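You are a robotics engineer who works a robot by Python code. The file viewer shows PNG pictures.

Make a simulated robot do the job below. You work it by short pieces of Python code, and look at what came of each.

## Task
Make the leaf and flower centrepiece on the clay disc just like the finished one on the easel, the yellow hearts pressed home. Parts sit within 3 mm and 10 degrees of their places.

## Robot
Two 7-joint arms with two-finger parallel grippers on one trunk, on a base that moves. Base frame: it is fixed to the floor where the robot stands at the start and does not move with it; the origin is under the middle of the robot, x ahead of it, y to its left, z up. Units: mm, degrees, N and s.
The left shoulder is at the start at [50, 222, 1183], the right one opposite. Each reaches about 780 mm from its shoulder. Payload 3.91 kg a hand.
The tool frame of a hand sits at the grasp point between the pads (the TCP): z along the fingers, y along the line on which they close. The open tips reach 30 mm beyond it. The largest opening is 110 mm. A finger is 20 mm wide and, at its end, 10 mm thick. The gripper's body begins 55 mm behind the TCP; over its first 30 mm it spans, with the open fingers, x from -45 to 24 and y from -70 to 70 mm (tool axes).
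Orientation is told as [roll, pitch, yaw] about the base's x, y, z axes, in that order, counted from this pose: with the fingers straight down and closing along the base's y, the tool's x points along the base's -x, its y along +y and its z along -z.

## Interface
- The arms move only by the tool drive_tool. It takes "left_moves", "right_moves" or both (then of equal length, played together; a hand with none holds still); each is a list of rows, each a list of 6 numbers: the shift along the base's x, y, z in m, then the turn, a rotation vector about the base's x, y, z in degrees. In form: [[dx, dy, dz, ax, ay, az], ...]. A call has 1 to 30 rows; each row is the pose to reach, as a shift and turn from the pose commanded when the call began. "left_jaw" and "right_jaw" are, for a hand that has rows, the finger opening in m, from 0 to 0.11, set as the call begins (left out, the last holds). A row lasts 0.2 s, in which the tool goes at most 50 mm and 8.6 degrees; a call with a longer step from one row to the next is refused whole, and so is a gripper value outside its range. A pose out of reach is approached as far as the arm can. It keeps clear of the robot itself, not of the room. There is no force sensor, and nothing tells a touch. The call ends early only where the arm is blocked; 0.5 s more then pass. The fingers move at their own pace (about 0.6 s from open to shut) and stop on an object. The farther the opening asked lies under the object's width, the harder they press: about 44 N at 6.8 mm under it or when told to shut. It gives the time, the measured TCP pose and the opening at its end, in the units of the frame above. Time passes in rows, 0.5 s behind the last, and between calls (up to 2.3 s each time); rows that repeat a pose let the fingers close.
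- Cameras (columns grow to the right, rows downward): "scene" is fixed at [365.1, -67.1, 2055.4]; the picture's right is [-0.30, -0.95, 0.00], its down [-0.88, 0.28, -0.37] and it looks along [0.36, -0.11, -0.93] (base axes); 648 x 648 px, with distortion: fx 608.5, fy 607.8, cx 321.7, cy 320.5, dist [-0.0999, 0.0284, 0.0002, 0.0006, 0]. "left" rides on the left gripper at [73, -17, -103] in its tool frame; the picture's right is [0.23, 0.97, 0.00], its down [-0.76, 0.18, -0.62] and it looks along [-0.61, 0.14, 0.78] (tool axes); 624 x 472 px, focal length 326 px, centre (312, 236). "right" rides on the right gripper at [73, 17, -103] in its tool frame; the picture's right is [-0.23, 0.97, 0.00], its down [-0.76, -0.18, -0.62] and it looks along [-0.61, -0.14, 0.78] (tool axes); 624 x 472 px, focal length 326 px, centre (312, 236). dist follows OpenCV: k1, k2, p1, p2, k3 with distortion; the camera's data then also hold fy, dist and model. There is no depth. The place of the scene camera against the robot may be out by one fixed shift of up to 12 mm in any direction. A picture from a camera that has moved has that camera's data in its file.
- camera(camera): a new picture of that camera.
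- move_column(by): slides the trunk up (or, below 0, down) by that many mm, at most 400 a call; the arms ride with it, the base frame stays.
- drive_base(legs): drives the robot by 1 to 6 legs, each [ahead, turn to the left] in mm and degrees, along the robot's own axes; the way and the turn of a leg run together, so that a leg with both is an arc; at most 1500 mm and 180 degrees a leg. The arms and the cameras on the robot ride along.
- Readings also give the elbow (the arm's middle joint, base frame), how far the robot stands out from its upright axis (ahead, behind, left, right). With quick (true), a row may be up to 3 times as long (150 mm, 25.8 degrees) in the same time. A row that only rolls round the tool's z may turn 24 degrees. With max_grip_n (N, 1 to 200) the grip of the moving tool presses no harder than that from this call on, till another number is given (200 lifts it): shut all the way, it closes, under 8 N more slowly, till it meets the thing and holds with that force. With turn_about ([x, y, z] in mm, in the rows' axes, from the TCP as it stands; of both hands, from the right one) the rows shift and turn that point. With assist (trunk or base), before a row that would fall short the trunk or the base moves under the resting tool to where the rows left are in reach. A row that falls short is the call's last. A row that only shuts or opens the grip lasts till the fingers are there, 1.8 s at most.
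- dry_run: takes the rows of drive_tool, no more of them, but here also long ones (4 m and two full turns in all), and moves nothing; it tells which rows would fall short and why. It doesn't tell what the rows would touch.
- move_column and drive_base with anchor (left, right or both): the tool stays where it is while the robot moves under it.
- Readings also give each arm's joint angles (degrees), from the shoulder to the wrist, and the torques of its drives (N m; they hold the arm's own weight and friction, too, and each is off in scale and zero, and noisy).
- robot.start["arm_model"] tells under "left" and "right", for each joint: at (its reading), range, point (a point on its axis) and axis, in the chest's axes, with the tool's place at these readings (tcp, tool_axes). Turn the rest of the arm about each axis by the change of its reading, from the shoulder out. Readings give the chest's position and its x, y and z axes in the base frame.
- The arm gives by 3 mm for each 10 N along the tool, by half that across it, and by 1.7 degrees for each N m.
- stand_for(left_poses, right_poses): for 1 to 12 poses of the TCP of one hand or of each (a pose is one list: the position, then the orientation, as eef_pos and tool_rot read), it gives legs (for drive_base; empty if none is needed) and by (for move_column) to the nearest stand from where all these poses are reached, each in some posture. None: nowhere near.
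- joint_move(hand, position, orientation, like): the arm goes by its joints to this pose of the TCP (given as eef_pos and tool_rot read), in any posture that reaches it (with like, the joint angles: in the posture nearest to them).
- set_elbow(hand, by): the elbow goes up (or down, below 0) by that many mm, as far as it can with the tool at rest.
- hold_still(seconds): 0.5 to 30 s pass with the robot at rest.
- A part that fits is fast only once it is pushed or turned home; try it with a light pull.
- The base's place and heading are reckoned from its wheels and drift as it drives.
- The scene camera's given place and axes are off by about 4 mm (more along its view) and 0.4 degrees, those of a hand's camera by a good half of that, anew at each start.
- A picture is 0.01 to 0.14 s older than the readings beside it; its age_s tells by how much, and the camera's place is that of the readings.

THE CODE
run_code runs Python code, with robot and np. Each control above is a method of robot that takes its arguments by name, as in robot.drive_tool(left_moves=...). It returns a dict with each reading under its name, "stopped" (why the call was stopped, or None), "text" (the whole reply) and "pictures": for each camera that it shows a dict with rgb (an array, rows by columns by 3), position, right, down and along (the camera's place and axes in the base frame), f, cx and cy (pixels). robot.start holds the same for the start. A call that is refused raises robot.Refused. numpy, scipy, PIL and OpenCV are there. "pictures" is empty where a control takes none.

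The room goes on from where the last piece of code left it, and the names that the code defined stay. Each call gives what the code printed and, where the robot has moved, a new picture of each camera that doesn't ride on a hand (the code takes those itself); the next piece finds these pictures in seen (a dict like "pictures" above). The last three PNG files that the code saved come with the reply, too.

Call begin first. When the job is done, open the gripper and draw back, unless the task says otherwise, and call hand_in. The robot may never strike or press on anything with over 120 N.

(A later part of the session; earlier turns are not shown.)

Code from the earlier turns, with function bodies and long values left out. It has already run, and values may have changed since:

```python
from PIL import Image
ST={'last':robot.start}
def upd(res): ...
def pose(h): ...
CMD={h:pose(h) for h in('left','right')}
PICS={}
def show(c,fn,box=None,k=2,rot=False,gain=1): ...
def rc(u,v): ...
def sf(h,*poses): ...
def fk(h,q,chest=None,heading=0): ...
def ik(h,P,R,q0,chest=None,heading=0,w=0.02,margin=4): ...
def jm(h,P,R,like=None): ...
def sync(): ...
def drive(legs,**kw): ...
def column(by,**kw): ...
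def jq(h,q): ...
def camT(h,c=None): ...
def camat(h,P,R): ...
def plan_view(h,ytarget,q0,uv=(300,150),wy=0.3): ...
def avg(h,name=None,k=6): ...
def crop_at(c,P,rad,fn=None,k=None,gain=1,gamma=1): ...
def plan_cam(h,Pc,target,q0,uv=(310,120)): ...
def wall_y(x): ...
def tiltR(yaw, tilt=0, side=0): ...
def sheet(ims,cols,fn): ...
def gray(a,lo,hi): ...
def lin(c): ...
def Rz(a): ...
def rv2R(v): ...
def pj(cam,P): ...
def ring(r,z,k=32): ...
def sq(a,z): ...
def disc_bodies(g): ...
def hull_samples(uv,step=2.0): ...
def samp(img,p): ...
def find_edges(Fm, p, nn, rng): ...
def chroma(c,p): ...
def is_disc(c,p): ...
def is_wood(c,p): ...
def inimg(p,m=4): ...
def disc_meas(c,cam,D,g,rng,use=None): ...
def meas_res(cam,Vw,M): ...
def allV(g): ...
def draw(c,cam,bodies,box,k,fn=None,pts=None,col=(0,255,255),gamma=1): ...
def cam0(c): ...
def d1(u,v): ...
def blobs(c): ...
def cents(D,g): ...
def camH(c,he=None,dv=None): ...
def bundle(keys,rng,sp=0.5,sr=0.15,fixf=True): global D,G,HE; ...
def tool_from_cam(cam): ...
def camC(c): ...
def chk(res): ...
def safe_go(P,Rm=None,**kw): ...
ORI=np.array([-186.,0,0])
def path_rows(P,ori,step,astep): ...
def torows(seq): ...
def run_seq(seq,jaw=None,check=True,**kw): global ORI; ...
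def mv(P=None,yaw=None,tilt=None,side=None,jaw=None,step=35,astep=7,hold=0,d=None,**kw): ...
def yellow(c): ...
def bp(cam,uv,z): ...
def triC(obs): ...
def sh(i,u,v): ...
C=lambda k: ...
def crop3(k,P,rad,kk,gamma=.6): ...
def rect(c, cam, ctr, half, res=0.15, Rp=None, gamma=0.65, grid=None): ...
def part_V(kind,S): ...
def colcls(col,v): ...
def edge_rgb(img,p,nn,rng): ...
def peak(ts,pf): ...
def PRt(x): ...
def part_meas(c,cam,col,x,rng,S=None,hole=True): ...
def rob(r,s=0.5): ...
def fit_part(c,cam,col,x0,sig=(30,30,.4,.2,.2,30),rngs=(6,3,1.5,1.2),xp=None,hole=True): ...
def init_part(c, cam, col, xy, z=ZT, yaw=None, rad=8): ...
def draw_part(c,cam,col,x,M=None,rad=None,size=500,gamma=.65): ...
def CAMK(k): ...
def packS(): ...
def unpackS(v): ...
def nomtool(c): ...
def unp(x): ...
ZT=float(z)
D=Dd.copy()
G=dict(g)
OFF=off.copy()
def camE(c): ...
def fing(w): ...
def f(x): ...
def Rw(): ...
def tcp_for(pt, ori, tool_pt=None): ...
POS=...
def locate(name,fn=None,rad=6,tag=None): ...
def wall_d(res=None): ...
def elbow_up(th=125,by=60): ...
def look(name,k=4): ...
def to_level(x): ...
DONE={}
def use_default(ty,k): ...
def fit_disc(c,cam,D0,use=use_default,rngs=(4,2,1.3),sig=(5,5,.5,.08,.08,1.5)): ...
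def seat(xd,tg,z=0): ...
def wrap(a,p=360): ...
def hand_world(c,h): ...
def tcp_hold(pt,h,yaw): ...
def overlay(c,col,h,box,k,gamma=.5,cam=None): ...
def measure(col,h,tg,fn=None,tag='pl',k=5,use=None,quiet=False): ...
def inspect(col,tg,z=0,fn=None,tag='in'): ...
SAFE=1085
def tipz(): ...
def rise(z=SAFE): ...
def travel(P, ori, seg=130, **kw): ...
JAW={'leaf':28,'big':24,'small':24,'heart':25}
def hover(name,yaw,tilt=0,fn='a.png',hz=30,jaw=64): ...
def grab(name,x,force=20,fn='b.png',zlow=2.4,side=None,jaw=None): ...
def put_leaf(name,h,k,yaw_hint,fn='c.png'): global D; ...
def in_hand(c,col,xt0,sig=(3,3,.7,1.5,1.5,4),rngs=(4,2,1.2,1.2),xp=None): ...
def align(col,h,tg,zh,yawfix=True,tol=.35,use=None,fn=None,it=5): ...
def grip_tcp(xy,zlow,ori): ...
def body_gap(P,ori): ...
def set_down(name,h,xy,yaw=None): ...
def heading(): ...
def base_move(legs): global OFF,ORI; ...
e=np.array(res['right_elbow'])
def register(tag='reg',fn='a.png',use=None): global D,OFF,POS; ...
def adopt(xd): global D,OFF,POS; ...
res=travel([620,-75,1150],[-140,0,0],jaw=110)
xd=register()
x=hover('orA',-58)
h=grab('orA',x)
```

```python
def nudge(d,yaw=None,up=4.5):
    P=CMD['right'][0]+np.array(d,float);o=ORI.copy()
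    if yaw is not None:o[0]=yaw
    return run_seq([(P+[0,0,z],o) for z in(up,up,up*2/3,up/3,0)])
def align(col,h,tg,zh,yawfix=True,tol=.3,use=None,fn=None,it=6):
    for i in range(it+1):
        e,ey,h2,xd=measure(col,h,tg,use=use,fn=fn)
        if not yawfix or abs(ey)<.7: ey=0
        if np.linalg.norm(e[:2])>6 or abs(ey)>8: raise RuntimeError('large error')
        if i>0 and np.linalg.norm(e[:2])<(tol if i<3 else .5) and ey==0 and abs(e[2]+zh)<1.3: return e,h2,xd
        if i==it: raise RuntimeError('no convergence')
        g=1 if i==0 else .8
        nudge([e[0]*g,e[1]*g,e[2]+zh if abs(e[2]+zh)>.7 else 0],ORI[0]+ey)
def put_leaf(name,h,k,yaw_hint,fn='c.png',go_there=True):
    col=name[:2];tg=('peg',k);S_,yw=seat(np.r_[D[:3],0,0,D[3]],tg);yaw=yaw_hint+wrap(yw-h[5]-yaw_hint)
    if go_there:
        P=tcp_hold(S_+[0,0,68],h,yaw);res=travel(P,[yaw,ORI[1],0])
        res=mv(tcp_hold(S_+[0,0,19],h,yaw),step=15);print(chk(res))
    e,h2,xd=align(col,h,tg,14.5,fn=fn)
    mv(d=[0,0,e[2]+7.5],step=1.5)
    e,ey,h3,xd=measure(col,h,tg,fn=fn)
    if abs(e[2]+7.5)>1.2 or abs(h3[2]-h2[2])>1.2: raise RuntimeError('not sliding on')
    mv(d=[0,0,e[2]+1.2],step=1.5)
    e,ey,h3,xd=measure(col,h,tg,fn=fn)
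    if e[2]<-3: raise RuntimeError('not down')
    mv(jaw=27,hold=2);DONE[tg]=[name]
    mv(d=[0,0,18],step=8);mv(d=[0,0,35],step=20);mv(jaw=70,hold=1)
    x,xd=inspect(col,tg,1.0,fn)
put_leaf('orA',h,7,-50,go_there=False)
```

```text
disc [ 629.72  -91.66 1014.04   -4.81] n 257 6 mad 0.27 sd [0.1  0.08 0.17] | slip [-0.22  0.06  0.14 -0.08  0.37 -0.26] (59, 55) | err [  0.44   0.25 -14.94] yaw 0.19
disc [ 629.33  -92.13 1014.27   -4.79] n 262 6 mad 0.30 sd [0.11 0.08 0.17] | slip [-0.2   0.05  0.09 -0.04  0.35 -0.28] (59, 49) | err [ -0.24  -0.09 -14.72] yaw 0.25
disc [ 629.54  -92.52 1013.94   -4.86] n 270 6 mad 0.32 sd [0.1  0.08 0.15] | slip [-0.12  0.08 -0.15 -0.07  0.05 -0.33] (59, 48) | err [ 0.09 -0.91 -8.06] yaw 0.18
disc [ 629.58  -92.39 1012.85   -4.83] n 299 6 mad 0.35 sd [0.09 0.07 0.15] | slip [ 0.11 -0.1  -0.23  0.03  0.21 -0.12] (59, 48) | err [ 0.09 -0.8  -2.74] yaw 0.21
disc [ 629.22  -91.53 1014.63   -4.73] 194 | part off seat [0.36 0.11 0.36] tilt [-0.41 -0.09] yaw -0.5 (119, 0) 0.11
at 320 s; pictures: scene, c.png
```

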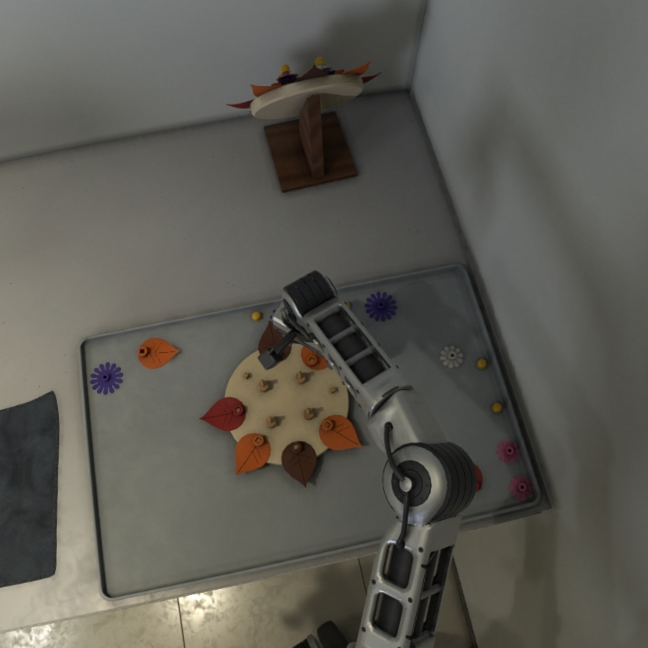

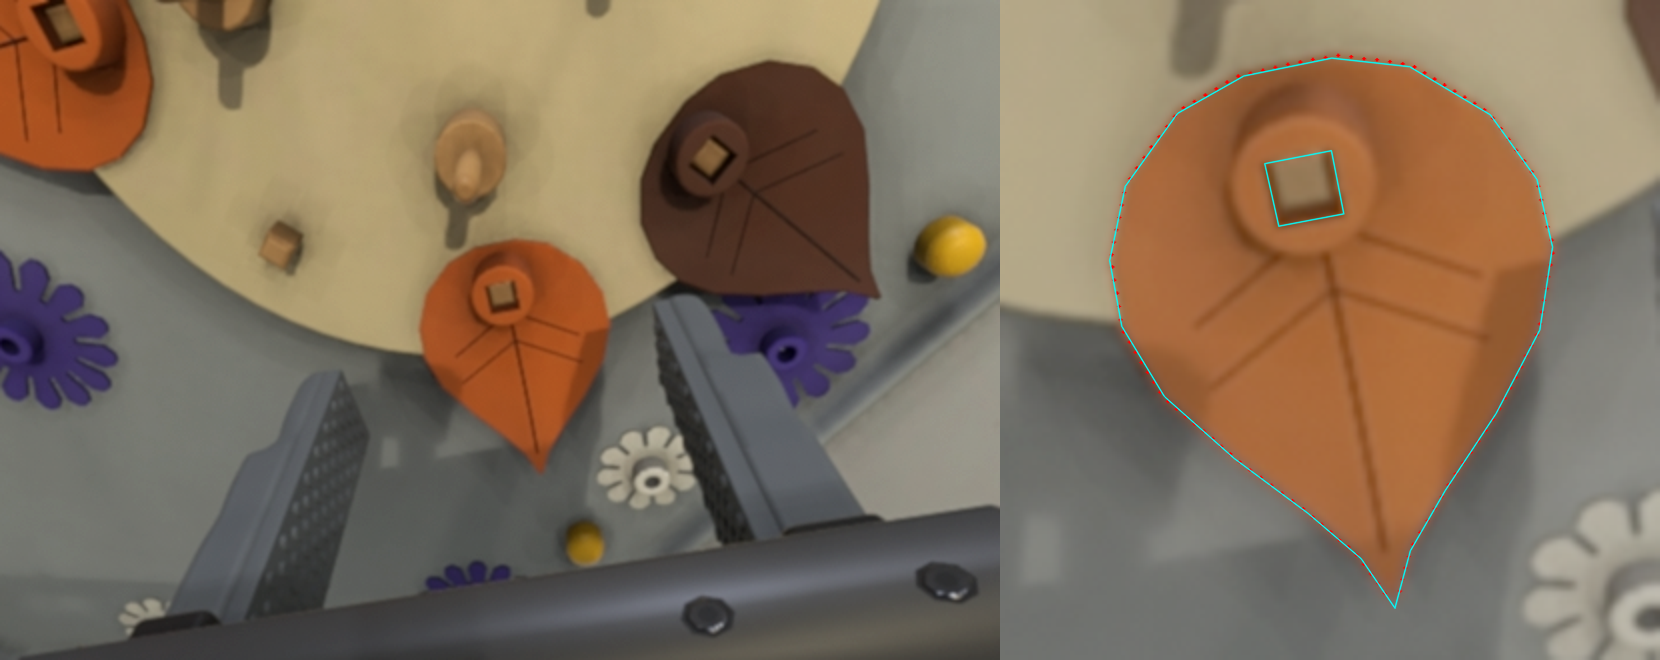

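```python
POS['rdB']=(398,-345.5,18.5)
x=hover('rdB',-65)
h=grab('rdB',x)
```

```text
raised elbow [218.5, -320.4, 1391.7] wall 131 q [12.4, 122.9, -28.8, 103.5, -60.1, 71.1, -109.3]
elbow [150.5, -319.2, 1395.9] wall 125 q [30.1, 130.4, -62.4, 112.6, -62.8, 57.5, -116.6]
rdB at [ 396.32 -348.56  996.06    0.06    0.14   18.59] (126, 47) mad 0.10
pre [ -0.68   0.21 -31.81  -0.2    0.05  83.5 ] (143, 56) 0.20 vs plan [-0.68  0.21 -0.14 -0.2   0.05 -0.09]
w 16.9 held [ -0.78   0.15 -31.82  -0.28   0.08  83.54] (139, 48) 0.19
lifted, change [ 0.09 -0.04 -0.05 -0.46  0.04 -0.07] (134, 35) w 16.9
at 333 s; pictures: scene, a.png, b.png
```

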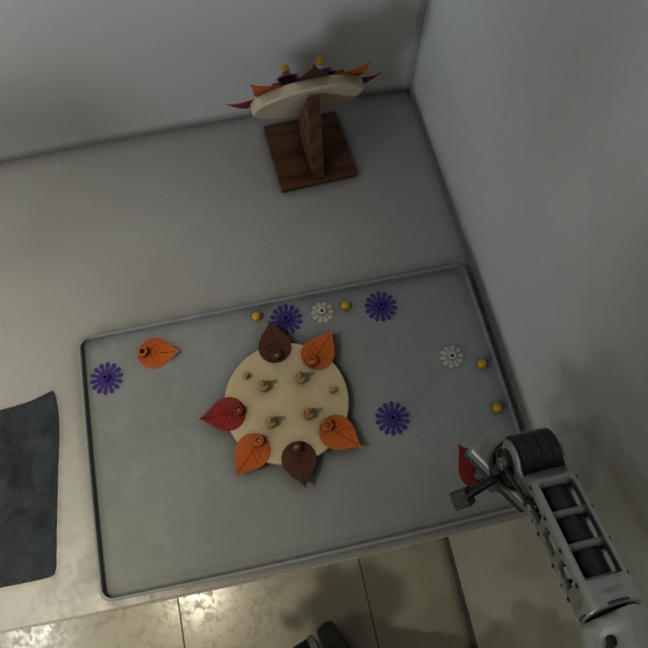

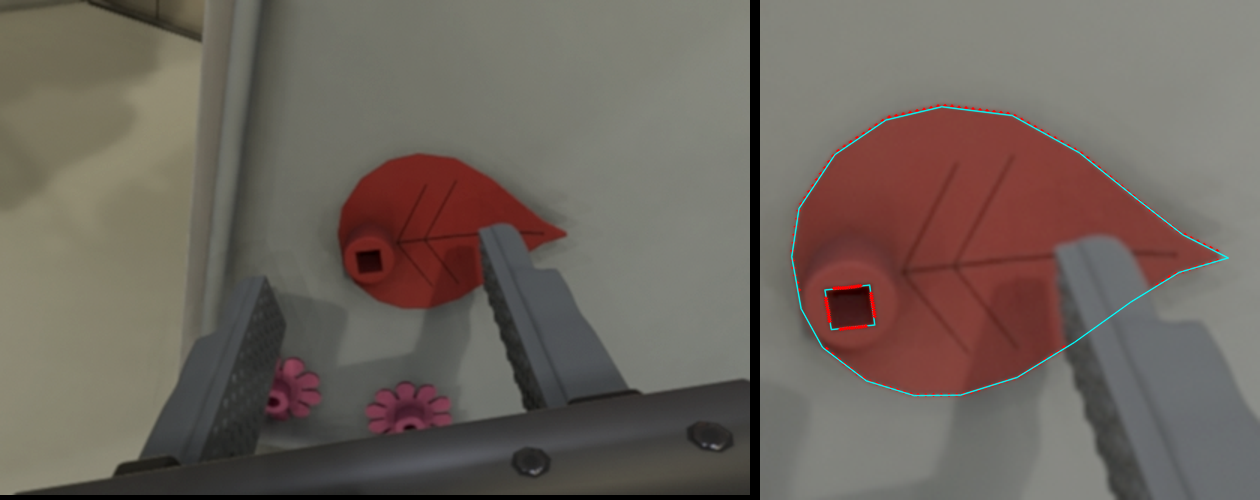

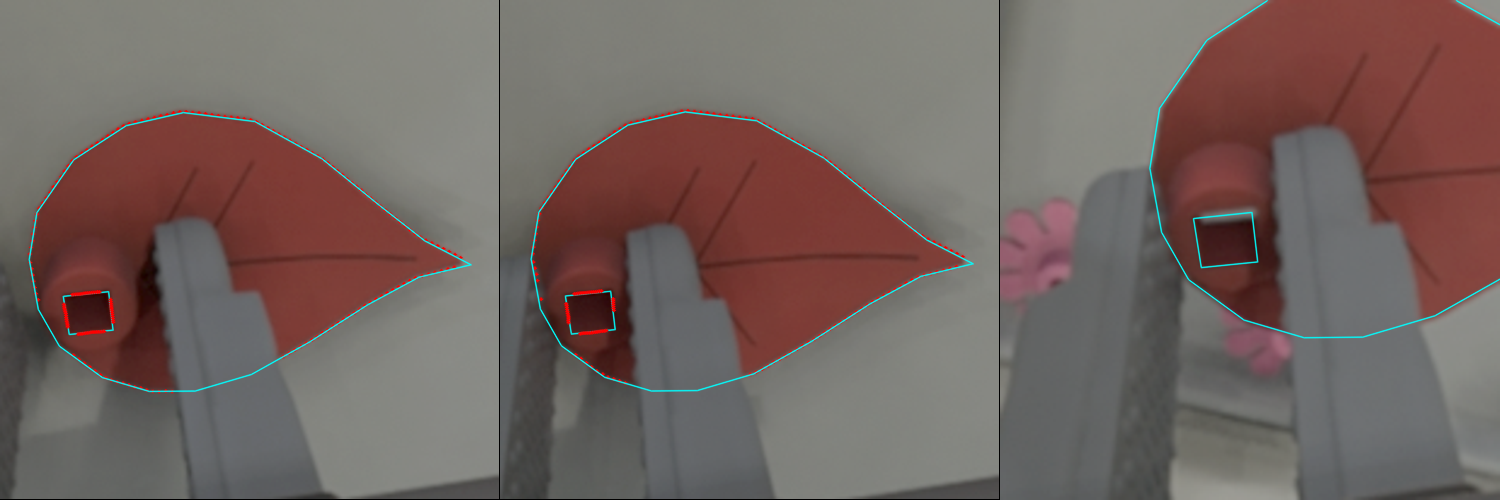

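```python
put_leaf('rdB',h,6,-178)
```

```text
elbow [369.0, -233.4, 1383.9] wall 234 q [-39.8, 133.9, 9.5, 83.8, -48.0, 61.0, 15.5]
disc [ 628.87  -91.74 1015.2    -4.75] n 385 8 mad 0.35 sd [0.08 0.13 0.2 ] | slip [ 0.29  0.14 -0.25 -0.39  0.14 -0.06] (140, 28) | err [  0.24  -0.3  -19.5 ] yaw -0.06
disc [ 628.94  -91.99 1014.54   -4.78] n 391 8 mad 0.39 sd [0.08 0.13 0.2 ] | slip [ 0.25  0.18 -0.23 -0.47  0.13 -0.16] (138, 37) | err [  0.4   -0.42 -15.14] yaw -0.00
disc [ 628.59  -92.23 1014.49   -4.8 ] n 379 8 mad 0.37 sd [0.08 0.13 0.2 ] | slip [ 0.22  0.14 -0.22 -0.39  0.1  -0.15] (138, 32) | err [ -0.48   0.03 -15.36] yaw -0.03
disc [ 629.2   -92.33 1014.67   -4.9 ] n 393 8 mad 0.41 sd [0.07 0.13 0.2 ] | slip [ 0.23  0.15 -0.2  -0.39  0.14 -0.12] (137, 35) | err [  0.43  -0.22 -14.32] yaw -0.07
disc [ 628.38  -92.43 1013.9    -4.83] n 370 8 mad 0.41 sd [0.07 0.13 0.2 ] | slip [ 0.15  0.18 -0.37 -0.37 -0.11 -0.39] (142, 45) | err [-0.41  0.11 -8.34] yaw -0.01
disc [ 628.58  -91.99 1013.74   -4.86] n 368 8 mad 0.42 sd [0.08 0.13 0.2 ] | slip [ 0.21  0.16 -0.18 -0.22  0.2  -0.16] (137, 21) | err [-0.36  0.   -1.69] yaw -0.05
disc [ 628.84  -91.64 1014.52   -4.85] 348 | part off seat [-0.03 -0.38  0.15] tilt [1.21 0.33] yaw -0.5 (126, 0) 0.19
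at 350 s; pictures: scene, c.png
```

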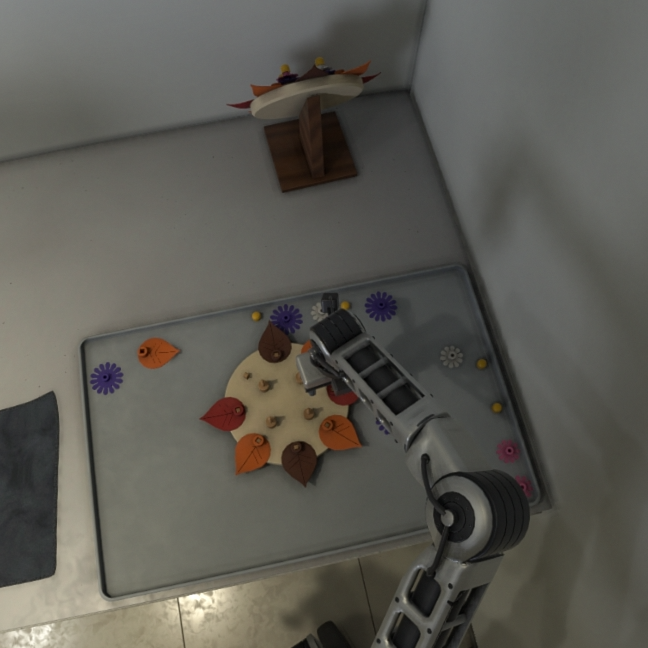

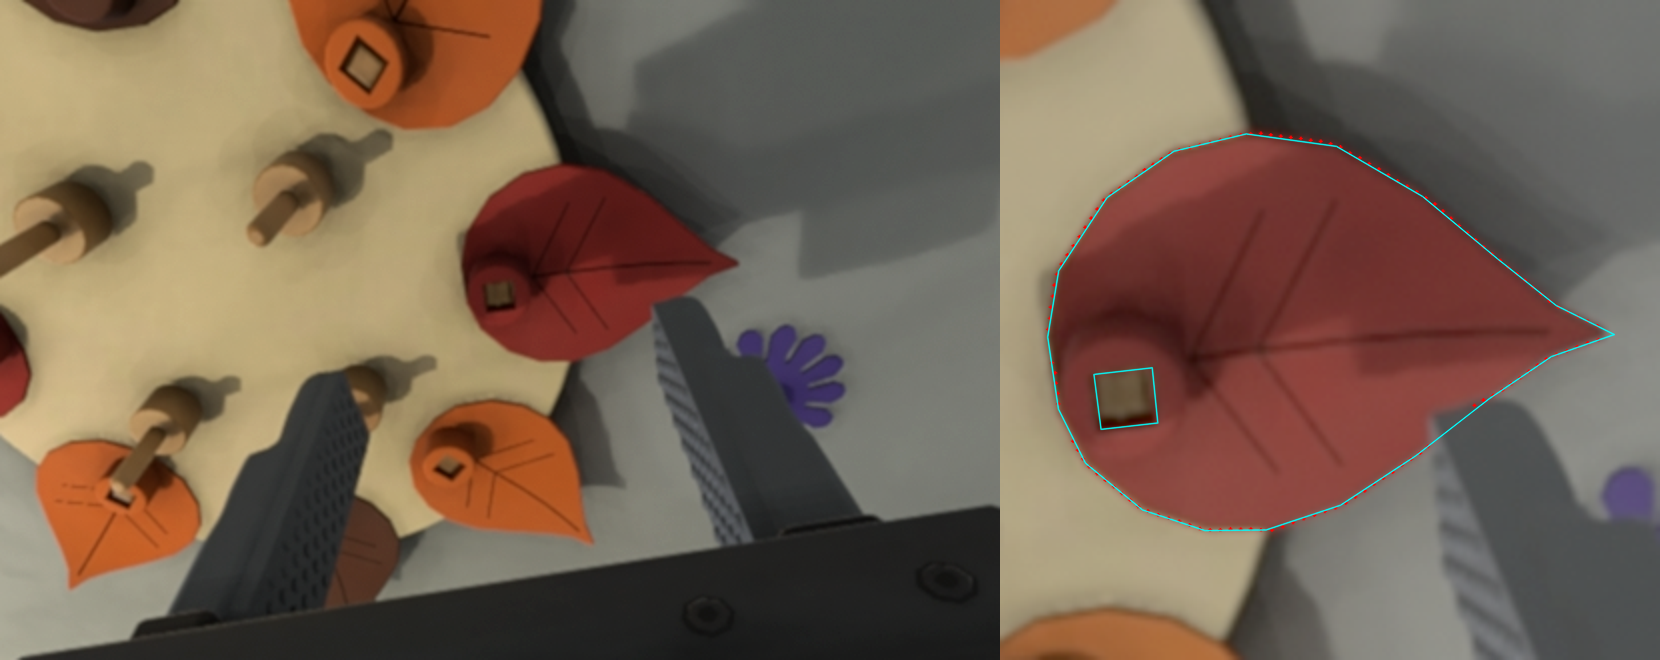

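```python
POS['pkA']=(433,-431,0);POS['pkB']=(368.5,-427,0);POS['heC']=(592,-445,0);POS['heD']=(509,-438,0)
JAW.update(big=22,small=22,heart=24)
def wall_hover(name):
    ori=[-96,18,0];rise();p=np.array(POS[name][:2])
    res=travel(grip_tcp(p+[0,90],SAFE,ori),ori,jaw=56)
    res=travel(grip_tcp(p+[0,12],ZT+40,ori),ori)
    x,inf,im=locate(name);g=body_gap(grip_tcp(x,ZT+2,ORI),ORI);print('gap',g)
    if g<10: raise RuntimeError('gap')
    res=mv(grip_tcp(x,ZT+26,ORI),step=8);print(chk(res))
    x,inf,im=locate(name)
    S2=Image.new('RGB',(1260,500));S2.paste(show(PICS['loc'],None,(62,0,562,330),1.5,gain=1.2),(0,0));S2.paste(im,(760,0));S2.save('a.png')
    if inf['mad']>0.4 or sum(inf['n'])<35 or abs(x[2]-ZT)>1.5: raise RuntimeError('bad locate')
    return x
x=wall_hover('pkA')
```

```text
pkA at [ 431.61 -430.29  996.24    0.1    -0.02    1.98] (90, 24) mad 0.13
gap 21.453358726651572
elbow [185.6, -332.1, 1370.2] wall 116 q [26.0, 122.1, -57.6, 101.2, -83.4, 62.6, -77.7]
pkA at [ 431.51 -429.75  996.29    0.07   -0.02    2.02] (100, 24) mad 0.15
at 357 s; pictures: scene, a.png
```

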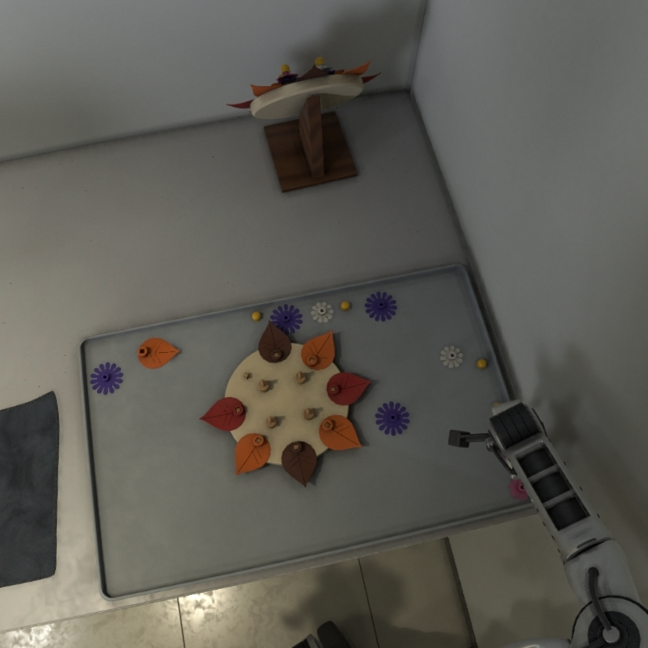

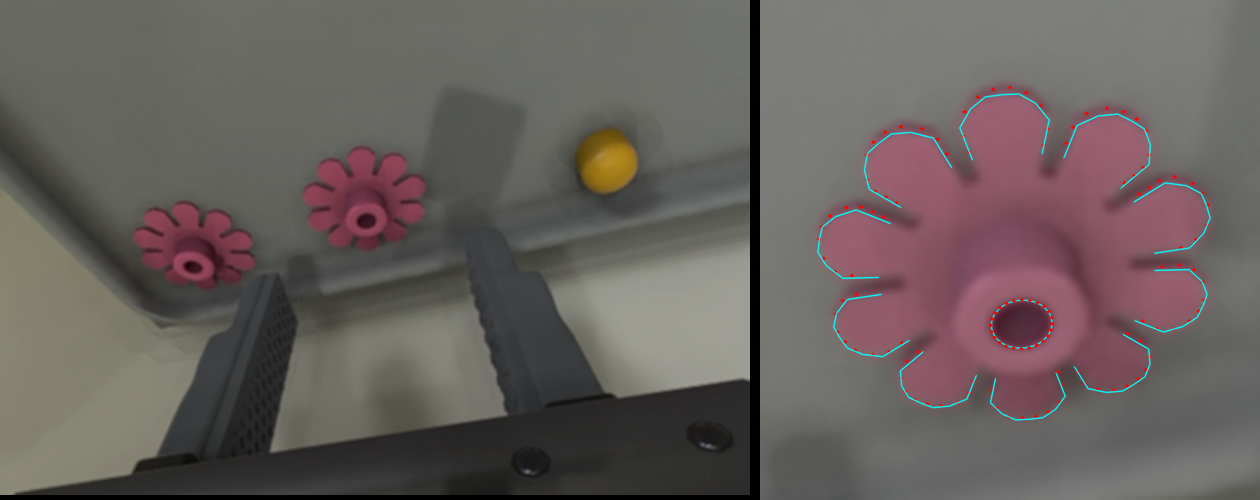

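```python
h=grab('pkA',x,zlow=1.7,side=[1,12])
```

```text
pre [  2.71   0.61 -32.54  -0.01   0.01  98.13] (61, 24) 0.24 vs plan [-1.3   0.61 -0.02 -0.01  0.01  0.11]
w 13.3 held [  2.88   0.3  -32.54  -0.02   0.01  98.16] (62, 24) 0.28
lifted, change [-0.36  0.19  0.04 -0.03  0.09  0.17] (66, 24) w 13.3
at 365 s; pictures: scene, b.png
```

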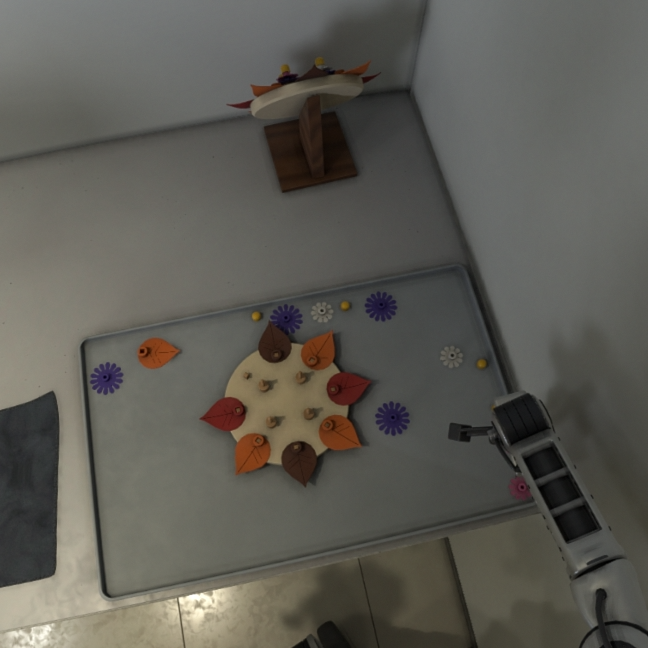

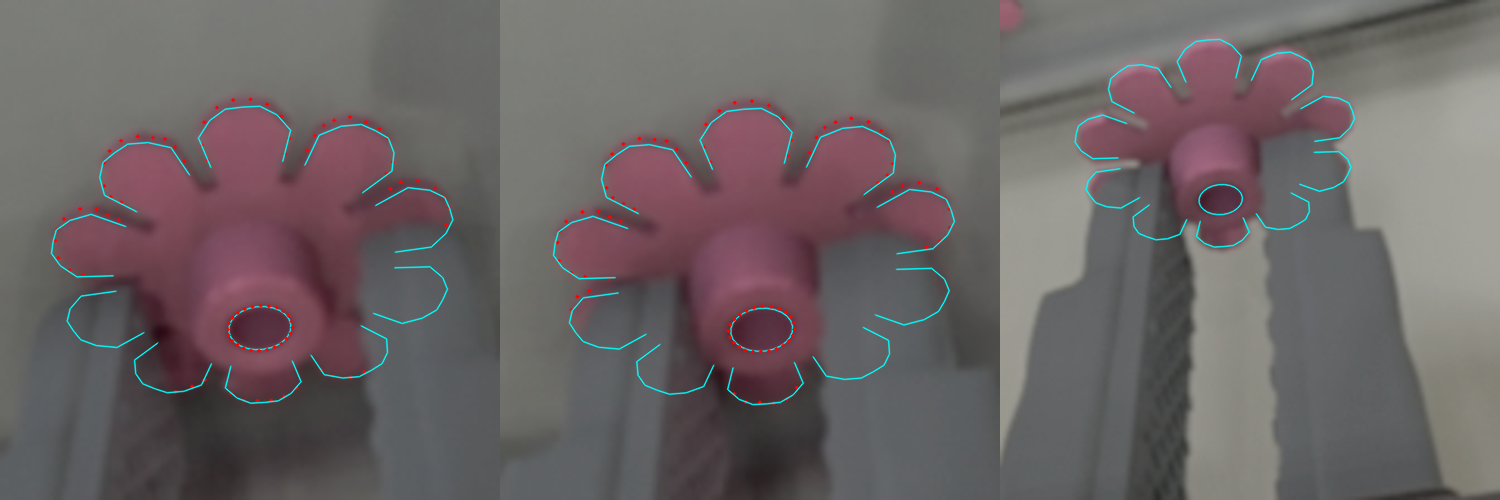

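```python
set_down('pkA',h,np.array([685,-290.]))
x,inf,im=locate('pkA')
x=wall_hover('pkB')
```

```text
elbow [408.6, -218.6, 1343.4] wall 253 q [-55.7, 135.5, 22.9, 49.6, -62.3, 80.7, -80.1]
pkA at [ 685.03 -291.2   996.05    0.08   -0.06    1.87] (100, 24) mad 0.19
raised elbow [227.1, -289.4, 1427.6] wall 163 q [6.6, 131.7, -30.7, 109.9, -71.5, 67.0, -65.1]
pkB at [ 368.53 -425.76  996.21    0.09   -0.03   29.79] (91, 24) mad 0.15
gap 19.29780935182123
elbow [126.6, -330.3, 1381.6] wall 111 q [38.7, 130.6, -71.2, 112.3, -87.5, 60.3, -77.8]
pkB at [ 368.58 -425.84  996.19    0.07   -0.04   29.88] (101, 24) mad 0.18
at 382 s; pictures: scene, a.png
```

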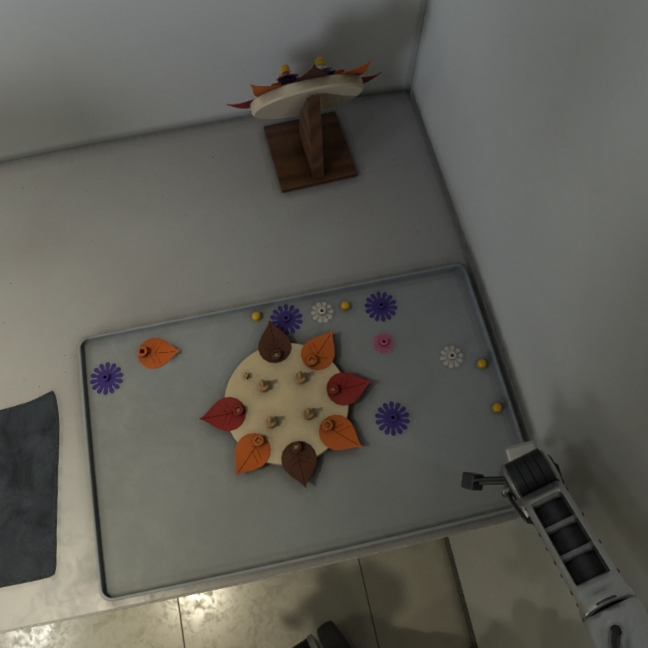

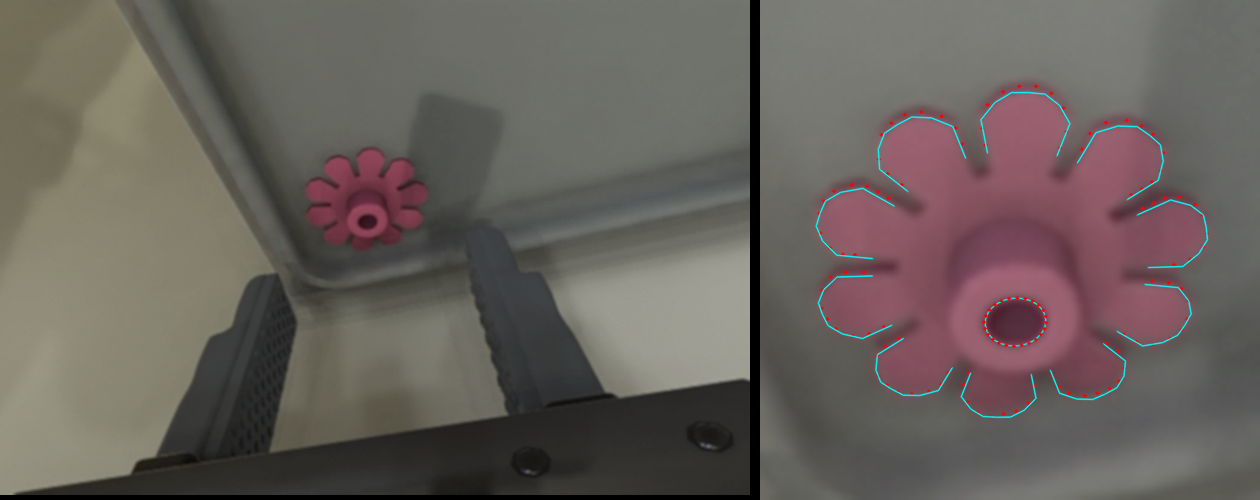

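```python
elbow_up(125,40)
h=grab('pkB',x,zlow=1.7,side=[6,12],jaw=21)
set_down('pkB',h,np.array([625,-305.]))
x,inf,im=locate('pkB')
x=wall_hover('heD')
```

```text
raised elbow [156.7, -311.7, 1415.0] wall 133 q [25.3, 134.0, -68.0, 112.3, -80.4, 50.5, -79.0]
pre [  4.07  -0.27 -32.55  -0.02   0.01 125.88] (60, 24) 0.22 vs plan [ 0.05 -0.27  0.02 -0.02  0.01 -0.  ]
w 13.2 held [  4.33   0.15 -32.55  -0.02  -0.01 125.99] (57, 24) 0.22
lifted, change [-0.48  0.13  0.22  0.   -0.13  0.17] (71, 24) w 13.2
elbow [353.8, -259.5, 1376.1] wall 206 q [-36.5, 128.5, 9.7, 72.4, -67.1, 76.7, -72.5]
pkB at [ 625.26 -304.38  996.33    0.04   -0.03   29.78] (97, 24) mad 0.13
heD at [ 509.07 -438.97  996.7     0.01    0.02   -0.  ] (84, 0) mad 0.16
gap 20.983128878587365
elbow [250.5, -339.8, 1339.0] wall 115 q [5.8, 111.8, -33.8, 83.7, -82.4, 68.7, -81.3]
heD at [ 509.13 -438.61  996.83    0.01    0.     -0.  ] (93, 0) mad 0.19
at 402 s; pictures: scene, b.png, a.png
```

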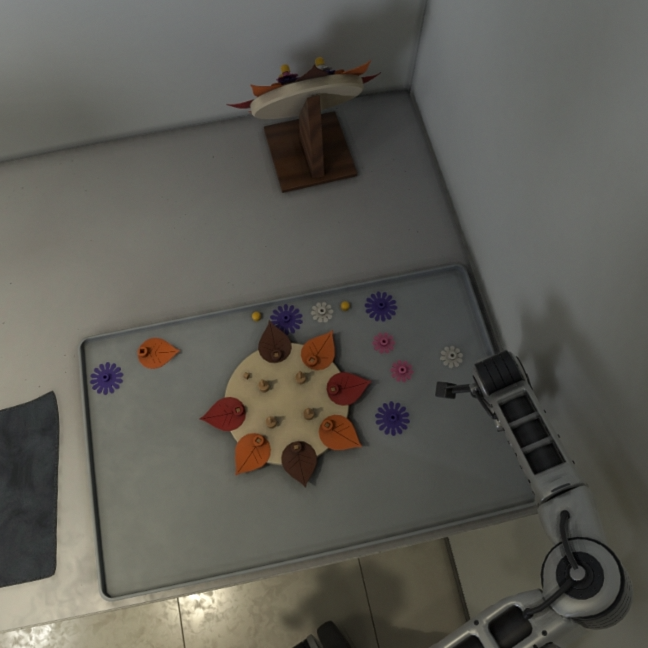

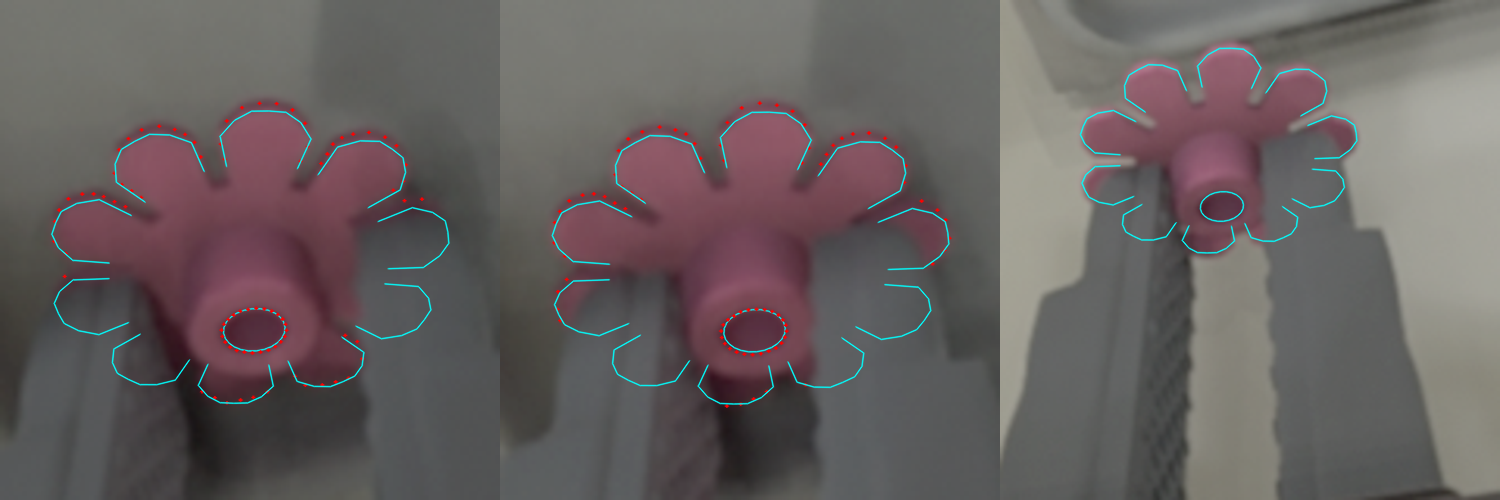

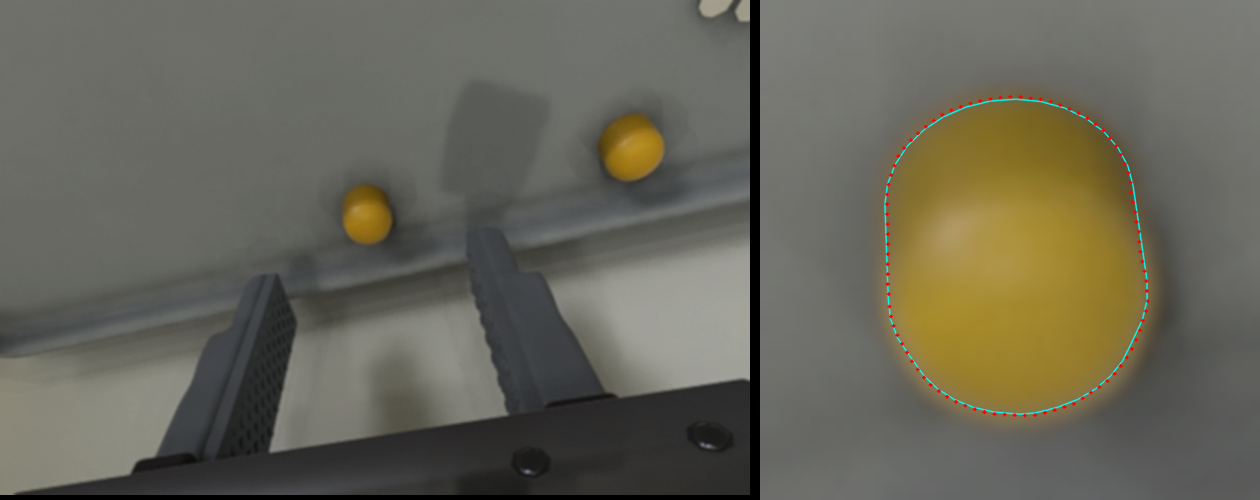

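```python
elbow_up(125,40)
h=grab('heD',x,zlow=1.3,side=[1,12])
set_down('heD',h,np.array([668,-355.]))
x,inf,im=locate('heD','a.png')
```

```text
raised elbow [271.5, -310.2, 1378.7] wall 147 q [-8.1, 121.2, -34.1, 83.7, -68.3, 57.7, -84.5]
pre [  3.33   0.05 -31.88  -0.    -0.01  96.  ] (102, 0) 0.13 vs plan [-0.68  0.05 -0.02 -0.   -0.01  0.  ]
w 15.1 held [  3.88   0.33 -31.88  -0.02  -0.01  96.  ] (83, 0) 0.16
lifted, change [ 0.1   0.06 -0.07 -0.21 -0.04 -0.  ] (85, 0) w 15.1
elbow [398.0, -227.0, 1348.4] wall 243 q [-52.3, 134.9, 6.4, 46.2, -50.6, 75.3, -91.0]
heD at [ 667.59 -356.06  997.01    0.02    0.01   -0.  ] (94, 0) mad 0.22
at 418 s; pictures: scene, b.png, a.png
```

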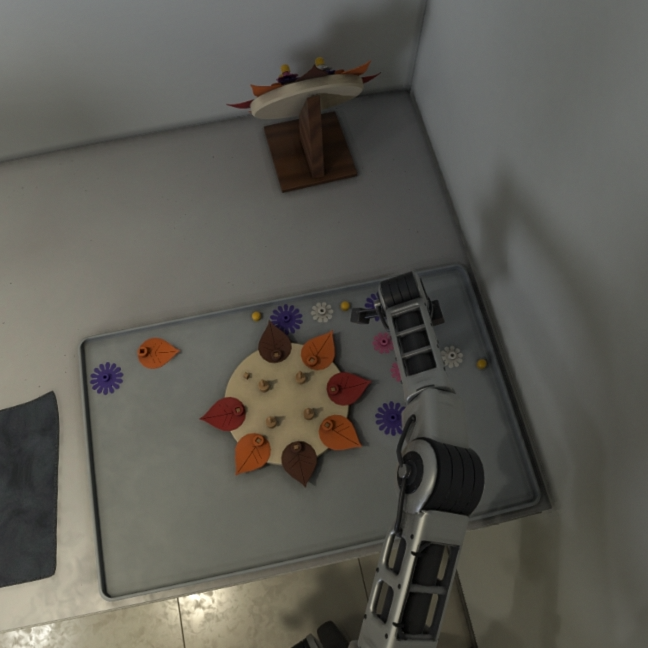

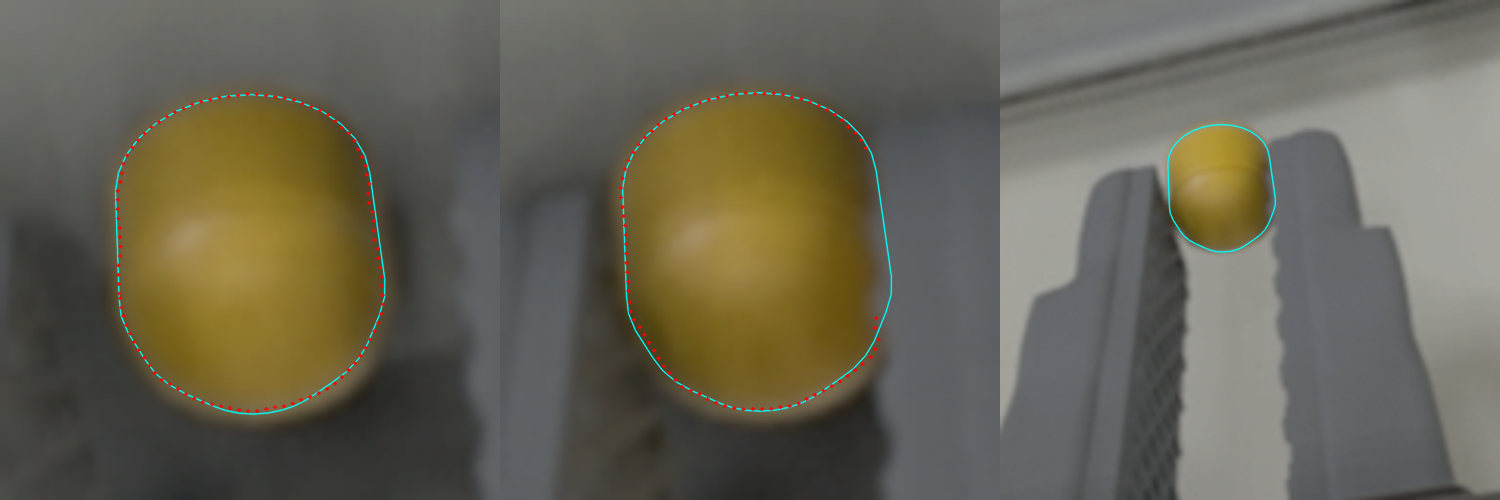

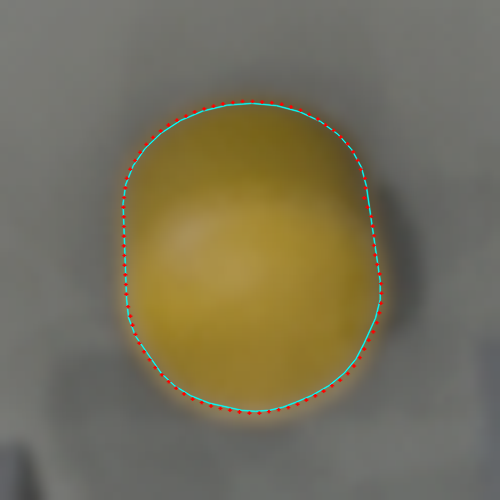

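```python
x=wall_hover('heC')
elbow_up(125,40)
h=grab('heC',x,zlow=1.3,side=[0,5])
set_down('heC',h,np.array([580,-355.]))
x,inf,im=locate('heC','c.png')
rise(1130);res=travel([560,-170,1160],[-130,0,0]);print(chk(res))
```

```text
heC at [ 593.24 -445.45  996.65    0.01    0.02   -0.  ] (84, 0) mad 0.12
gap 23.424055106258322
elbow [346.2, -288.5, 1338.0] wall 176 q [-41.4, 120.6, -4.8, 57.5, -59.2, 64.0, -93.8]
heC at [ 592.15 -444.58  996.83    0.02    0.01   -0.  ] (93, 0) mad 0.17
pre [  3.75   0.51 -31.87  -0.01  -0.01  96.  ] (101, 0) 0.14 vs plan [-0.27  0.51 -0.02 -0.01 -0.01  0.  ]
w 15.0 held [  3.77   0.37 -31.87  -0.02  -0.01  96.  ] (81, 0) 0.14
lifted, change [ 0.17  0.12 -0.11 -0.16 -0.05 -0.  ] (82, 0) w 15.0
elbow [318.8, -270.0, 1399.9] wall 192 q [-22.5, 129.6, -11.7, 79.6, -61.8, 68.4, -78.5]
heC at [ 579.96 -355.52  996.91    0.02    0.02   -0.  ] (94, 0) mad 0.19
elbow [292.4, -262.4, 1425.8] wall 197 q [-15.2, 133.0, 2.7, 96.9, -49.0, 72.1, -27.6]
at 440 s; pictures: scene, a.png, b.png, c.png
```

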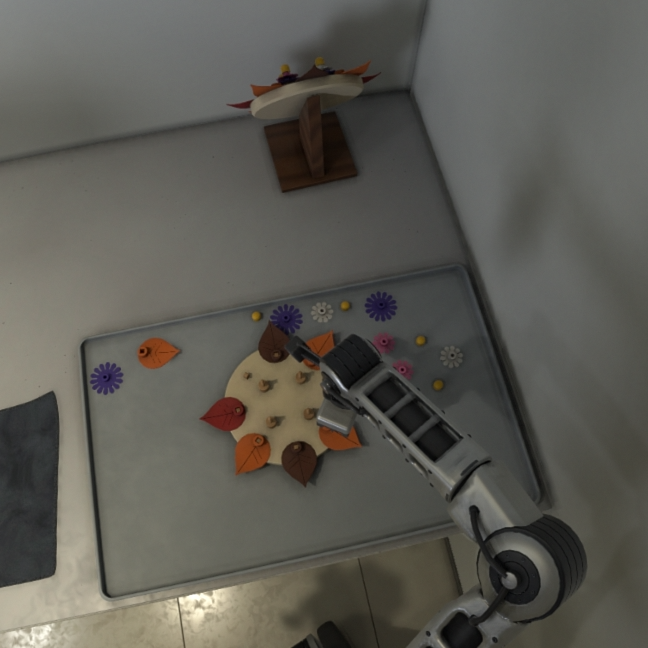

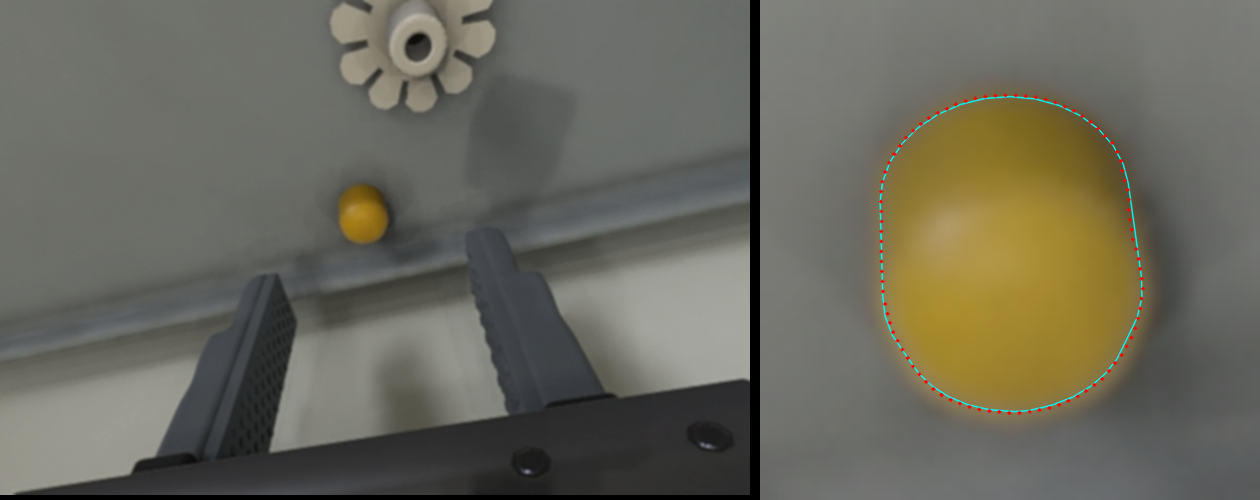

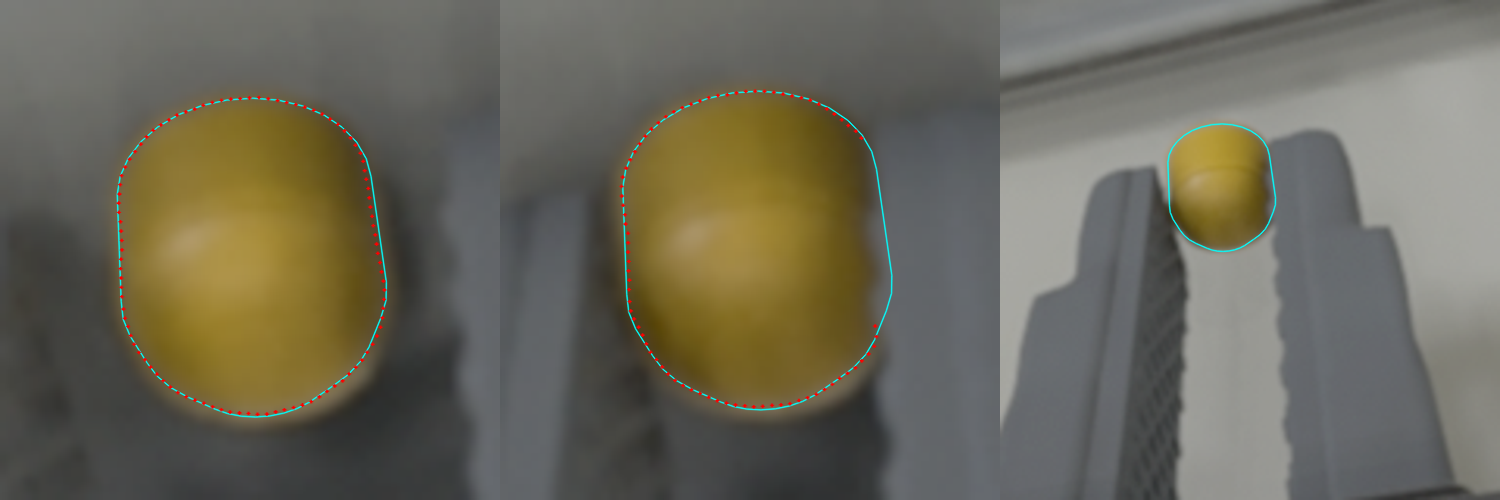

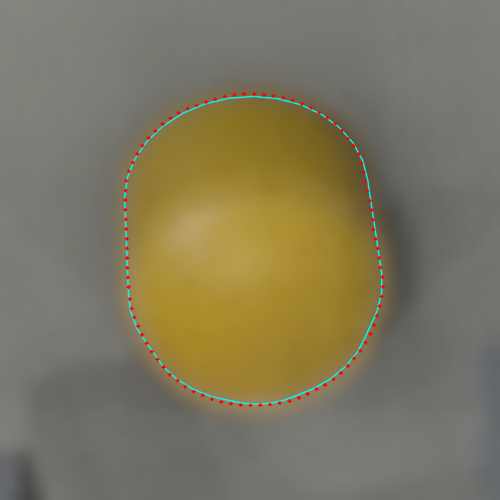

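```python
base_move([[92,0]])
base_move([[0,25]])
res=travel([620,-75,1150],[-140,0,0],jaw=110);print(chk(res))
xd=register()
```

```text
None [152.0, 157.8, 15.0] [153.0, 155.0, 1236.0] tcp [ 648.6 -146.4 1161.6] [0.1, 0.1, -130.2] [-129.89    0.      0.  ] elbow [386.6, -238.1, 1426.1] wall 231 q [-15.2, 132.9, 2.7, 96.8, -48.9, 72.1, -27.9]
None [151.9, 154.3, 39.7] [153.5, 155.4, 1235.9] tcp [ 729.3   89.1 1161.9] [0.0, 0.1, -105.3] [-105.09    0.      0.  ] elbow [528.4, -103.5, 1424.3] wall 380 q [-15.2, 132.9, 2.7, 96.8, -48.9, 72.2, -27.9]
elbow [380.6, -227.3, 1402.4] wall 241 q [39.2, 136.0, -46.2, 122.1, -58.8, 75.1, -4.4]
disc [ 627.01  -94.32 1015.94   -0.      0.01   -5.15] 288 8 0.25366572287232503 [0.11 0.11 0.32 0.07 0.08 0.11] was [ 628.25  -91.44 1015.4    -4.76]
at 446 s; pictures: scene, a.png
```

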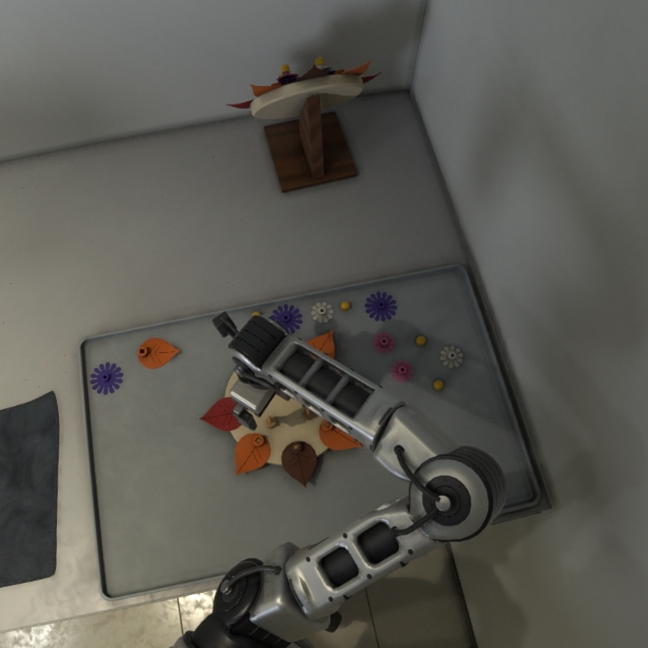

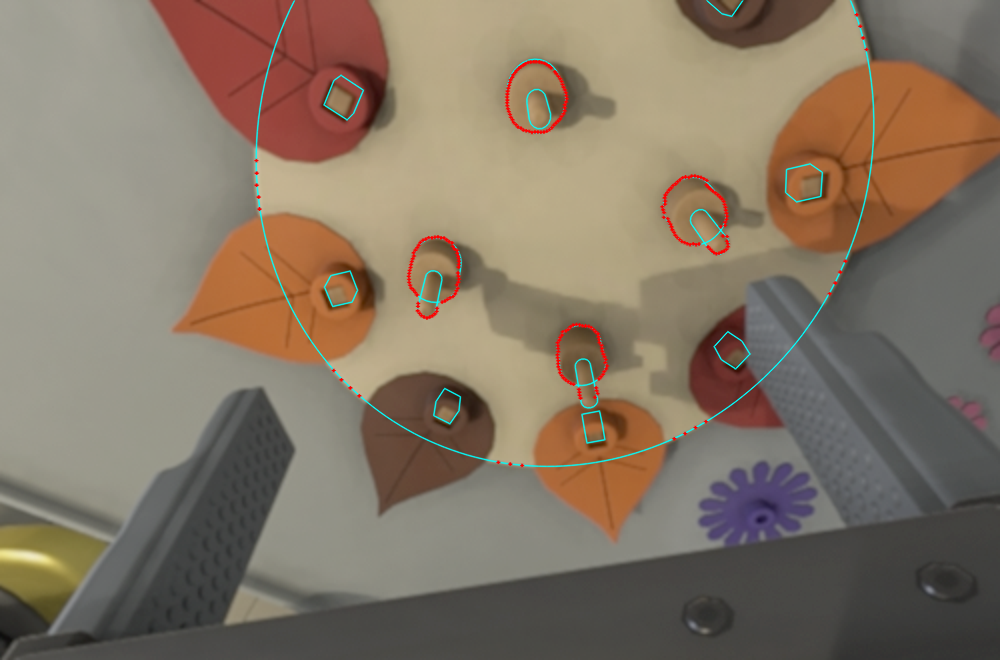

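```python
adopt(xd)
POS['orD']=(795,129,-108.3);POS['puA']=(768,204,0)
_loc=locate
def locate(name,fn=None,rad=9,tag=None): return _loc(name,fn,rad,tag)
x=hover('orD',-143)
h=grab('orD',x)
```

```text
[ 627.01  -94.32 1015.4    -5.15] [ 0.    0.   -0.72]
elbow [601.3, -45.6, 1364.5] wall 446 q [-46.8, 132.0, 18.8, 79.8, -52.8, 64.2, 8.0]
orD at [ 797.31  127.42  996.78    0.12    0.01 -106.1 ] (102, 49) mad 0.09
pre [ -0.     0.28 -31.22   0.01  -0.05  37.27] (120, 55) 0.21 vs plan [-0.    0.28  0.09  0.01 -0.05  0.37]
w 16.7 held [  0.28   0.2  -31.21   0.05  -0.12  37.63] (108, 55) 0.30
lifted, change [-0.42 -0.13  0.5  -0.46  0.24 -0.38] (108, 46) w 16.7
at 457 s; pictures: scene, a.png, b.png
```

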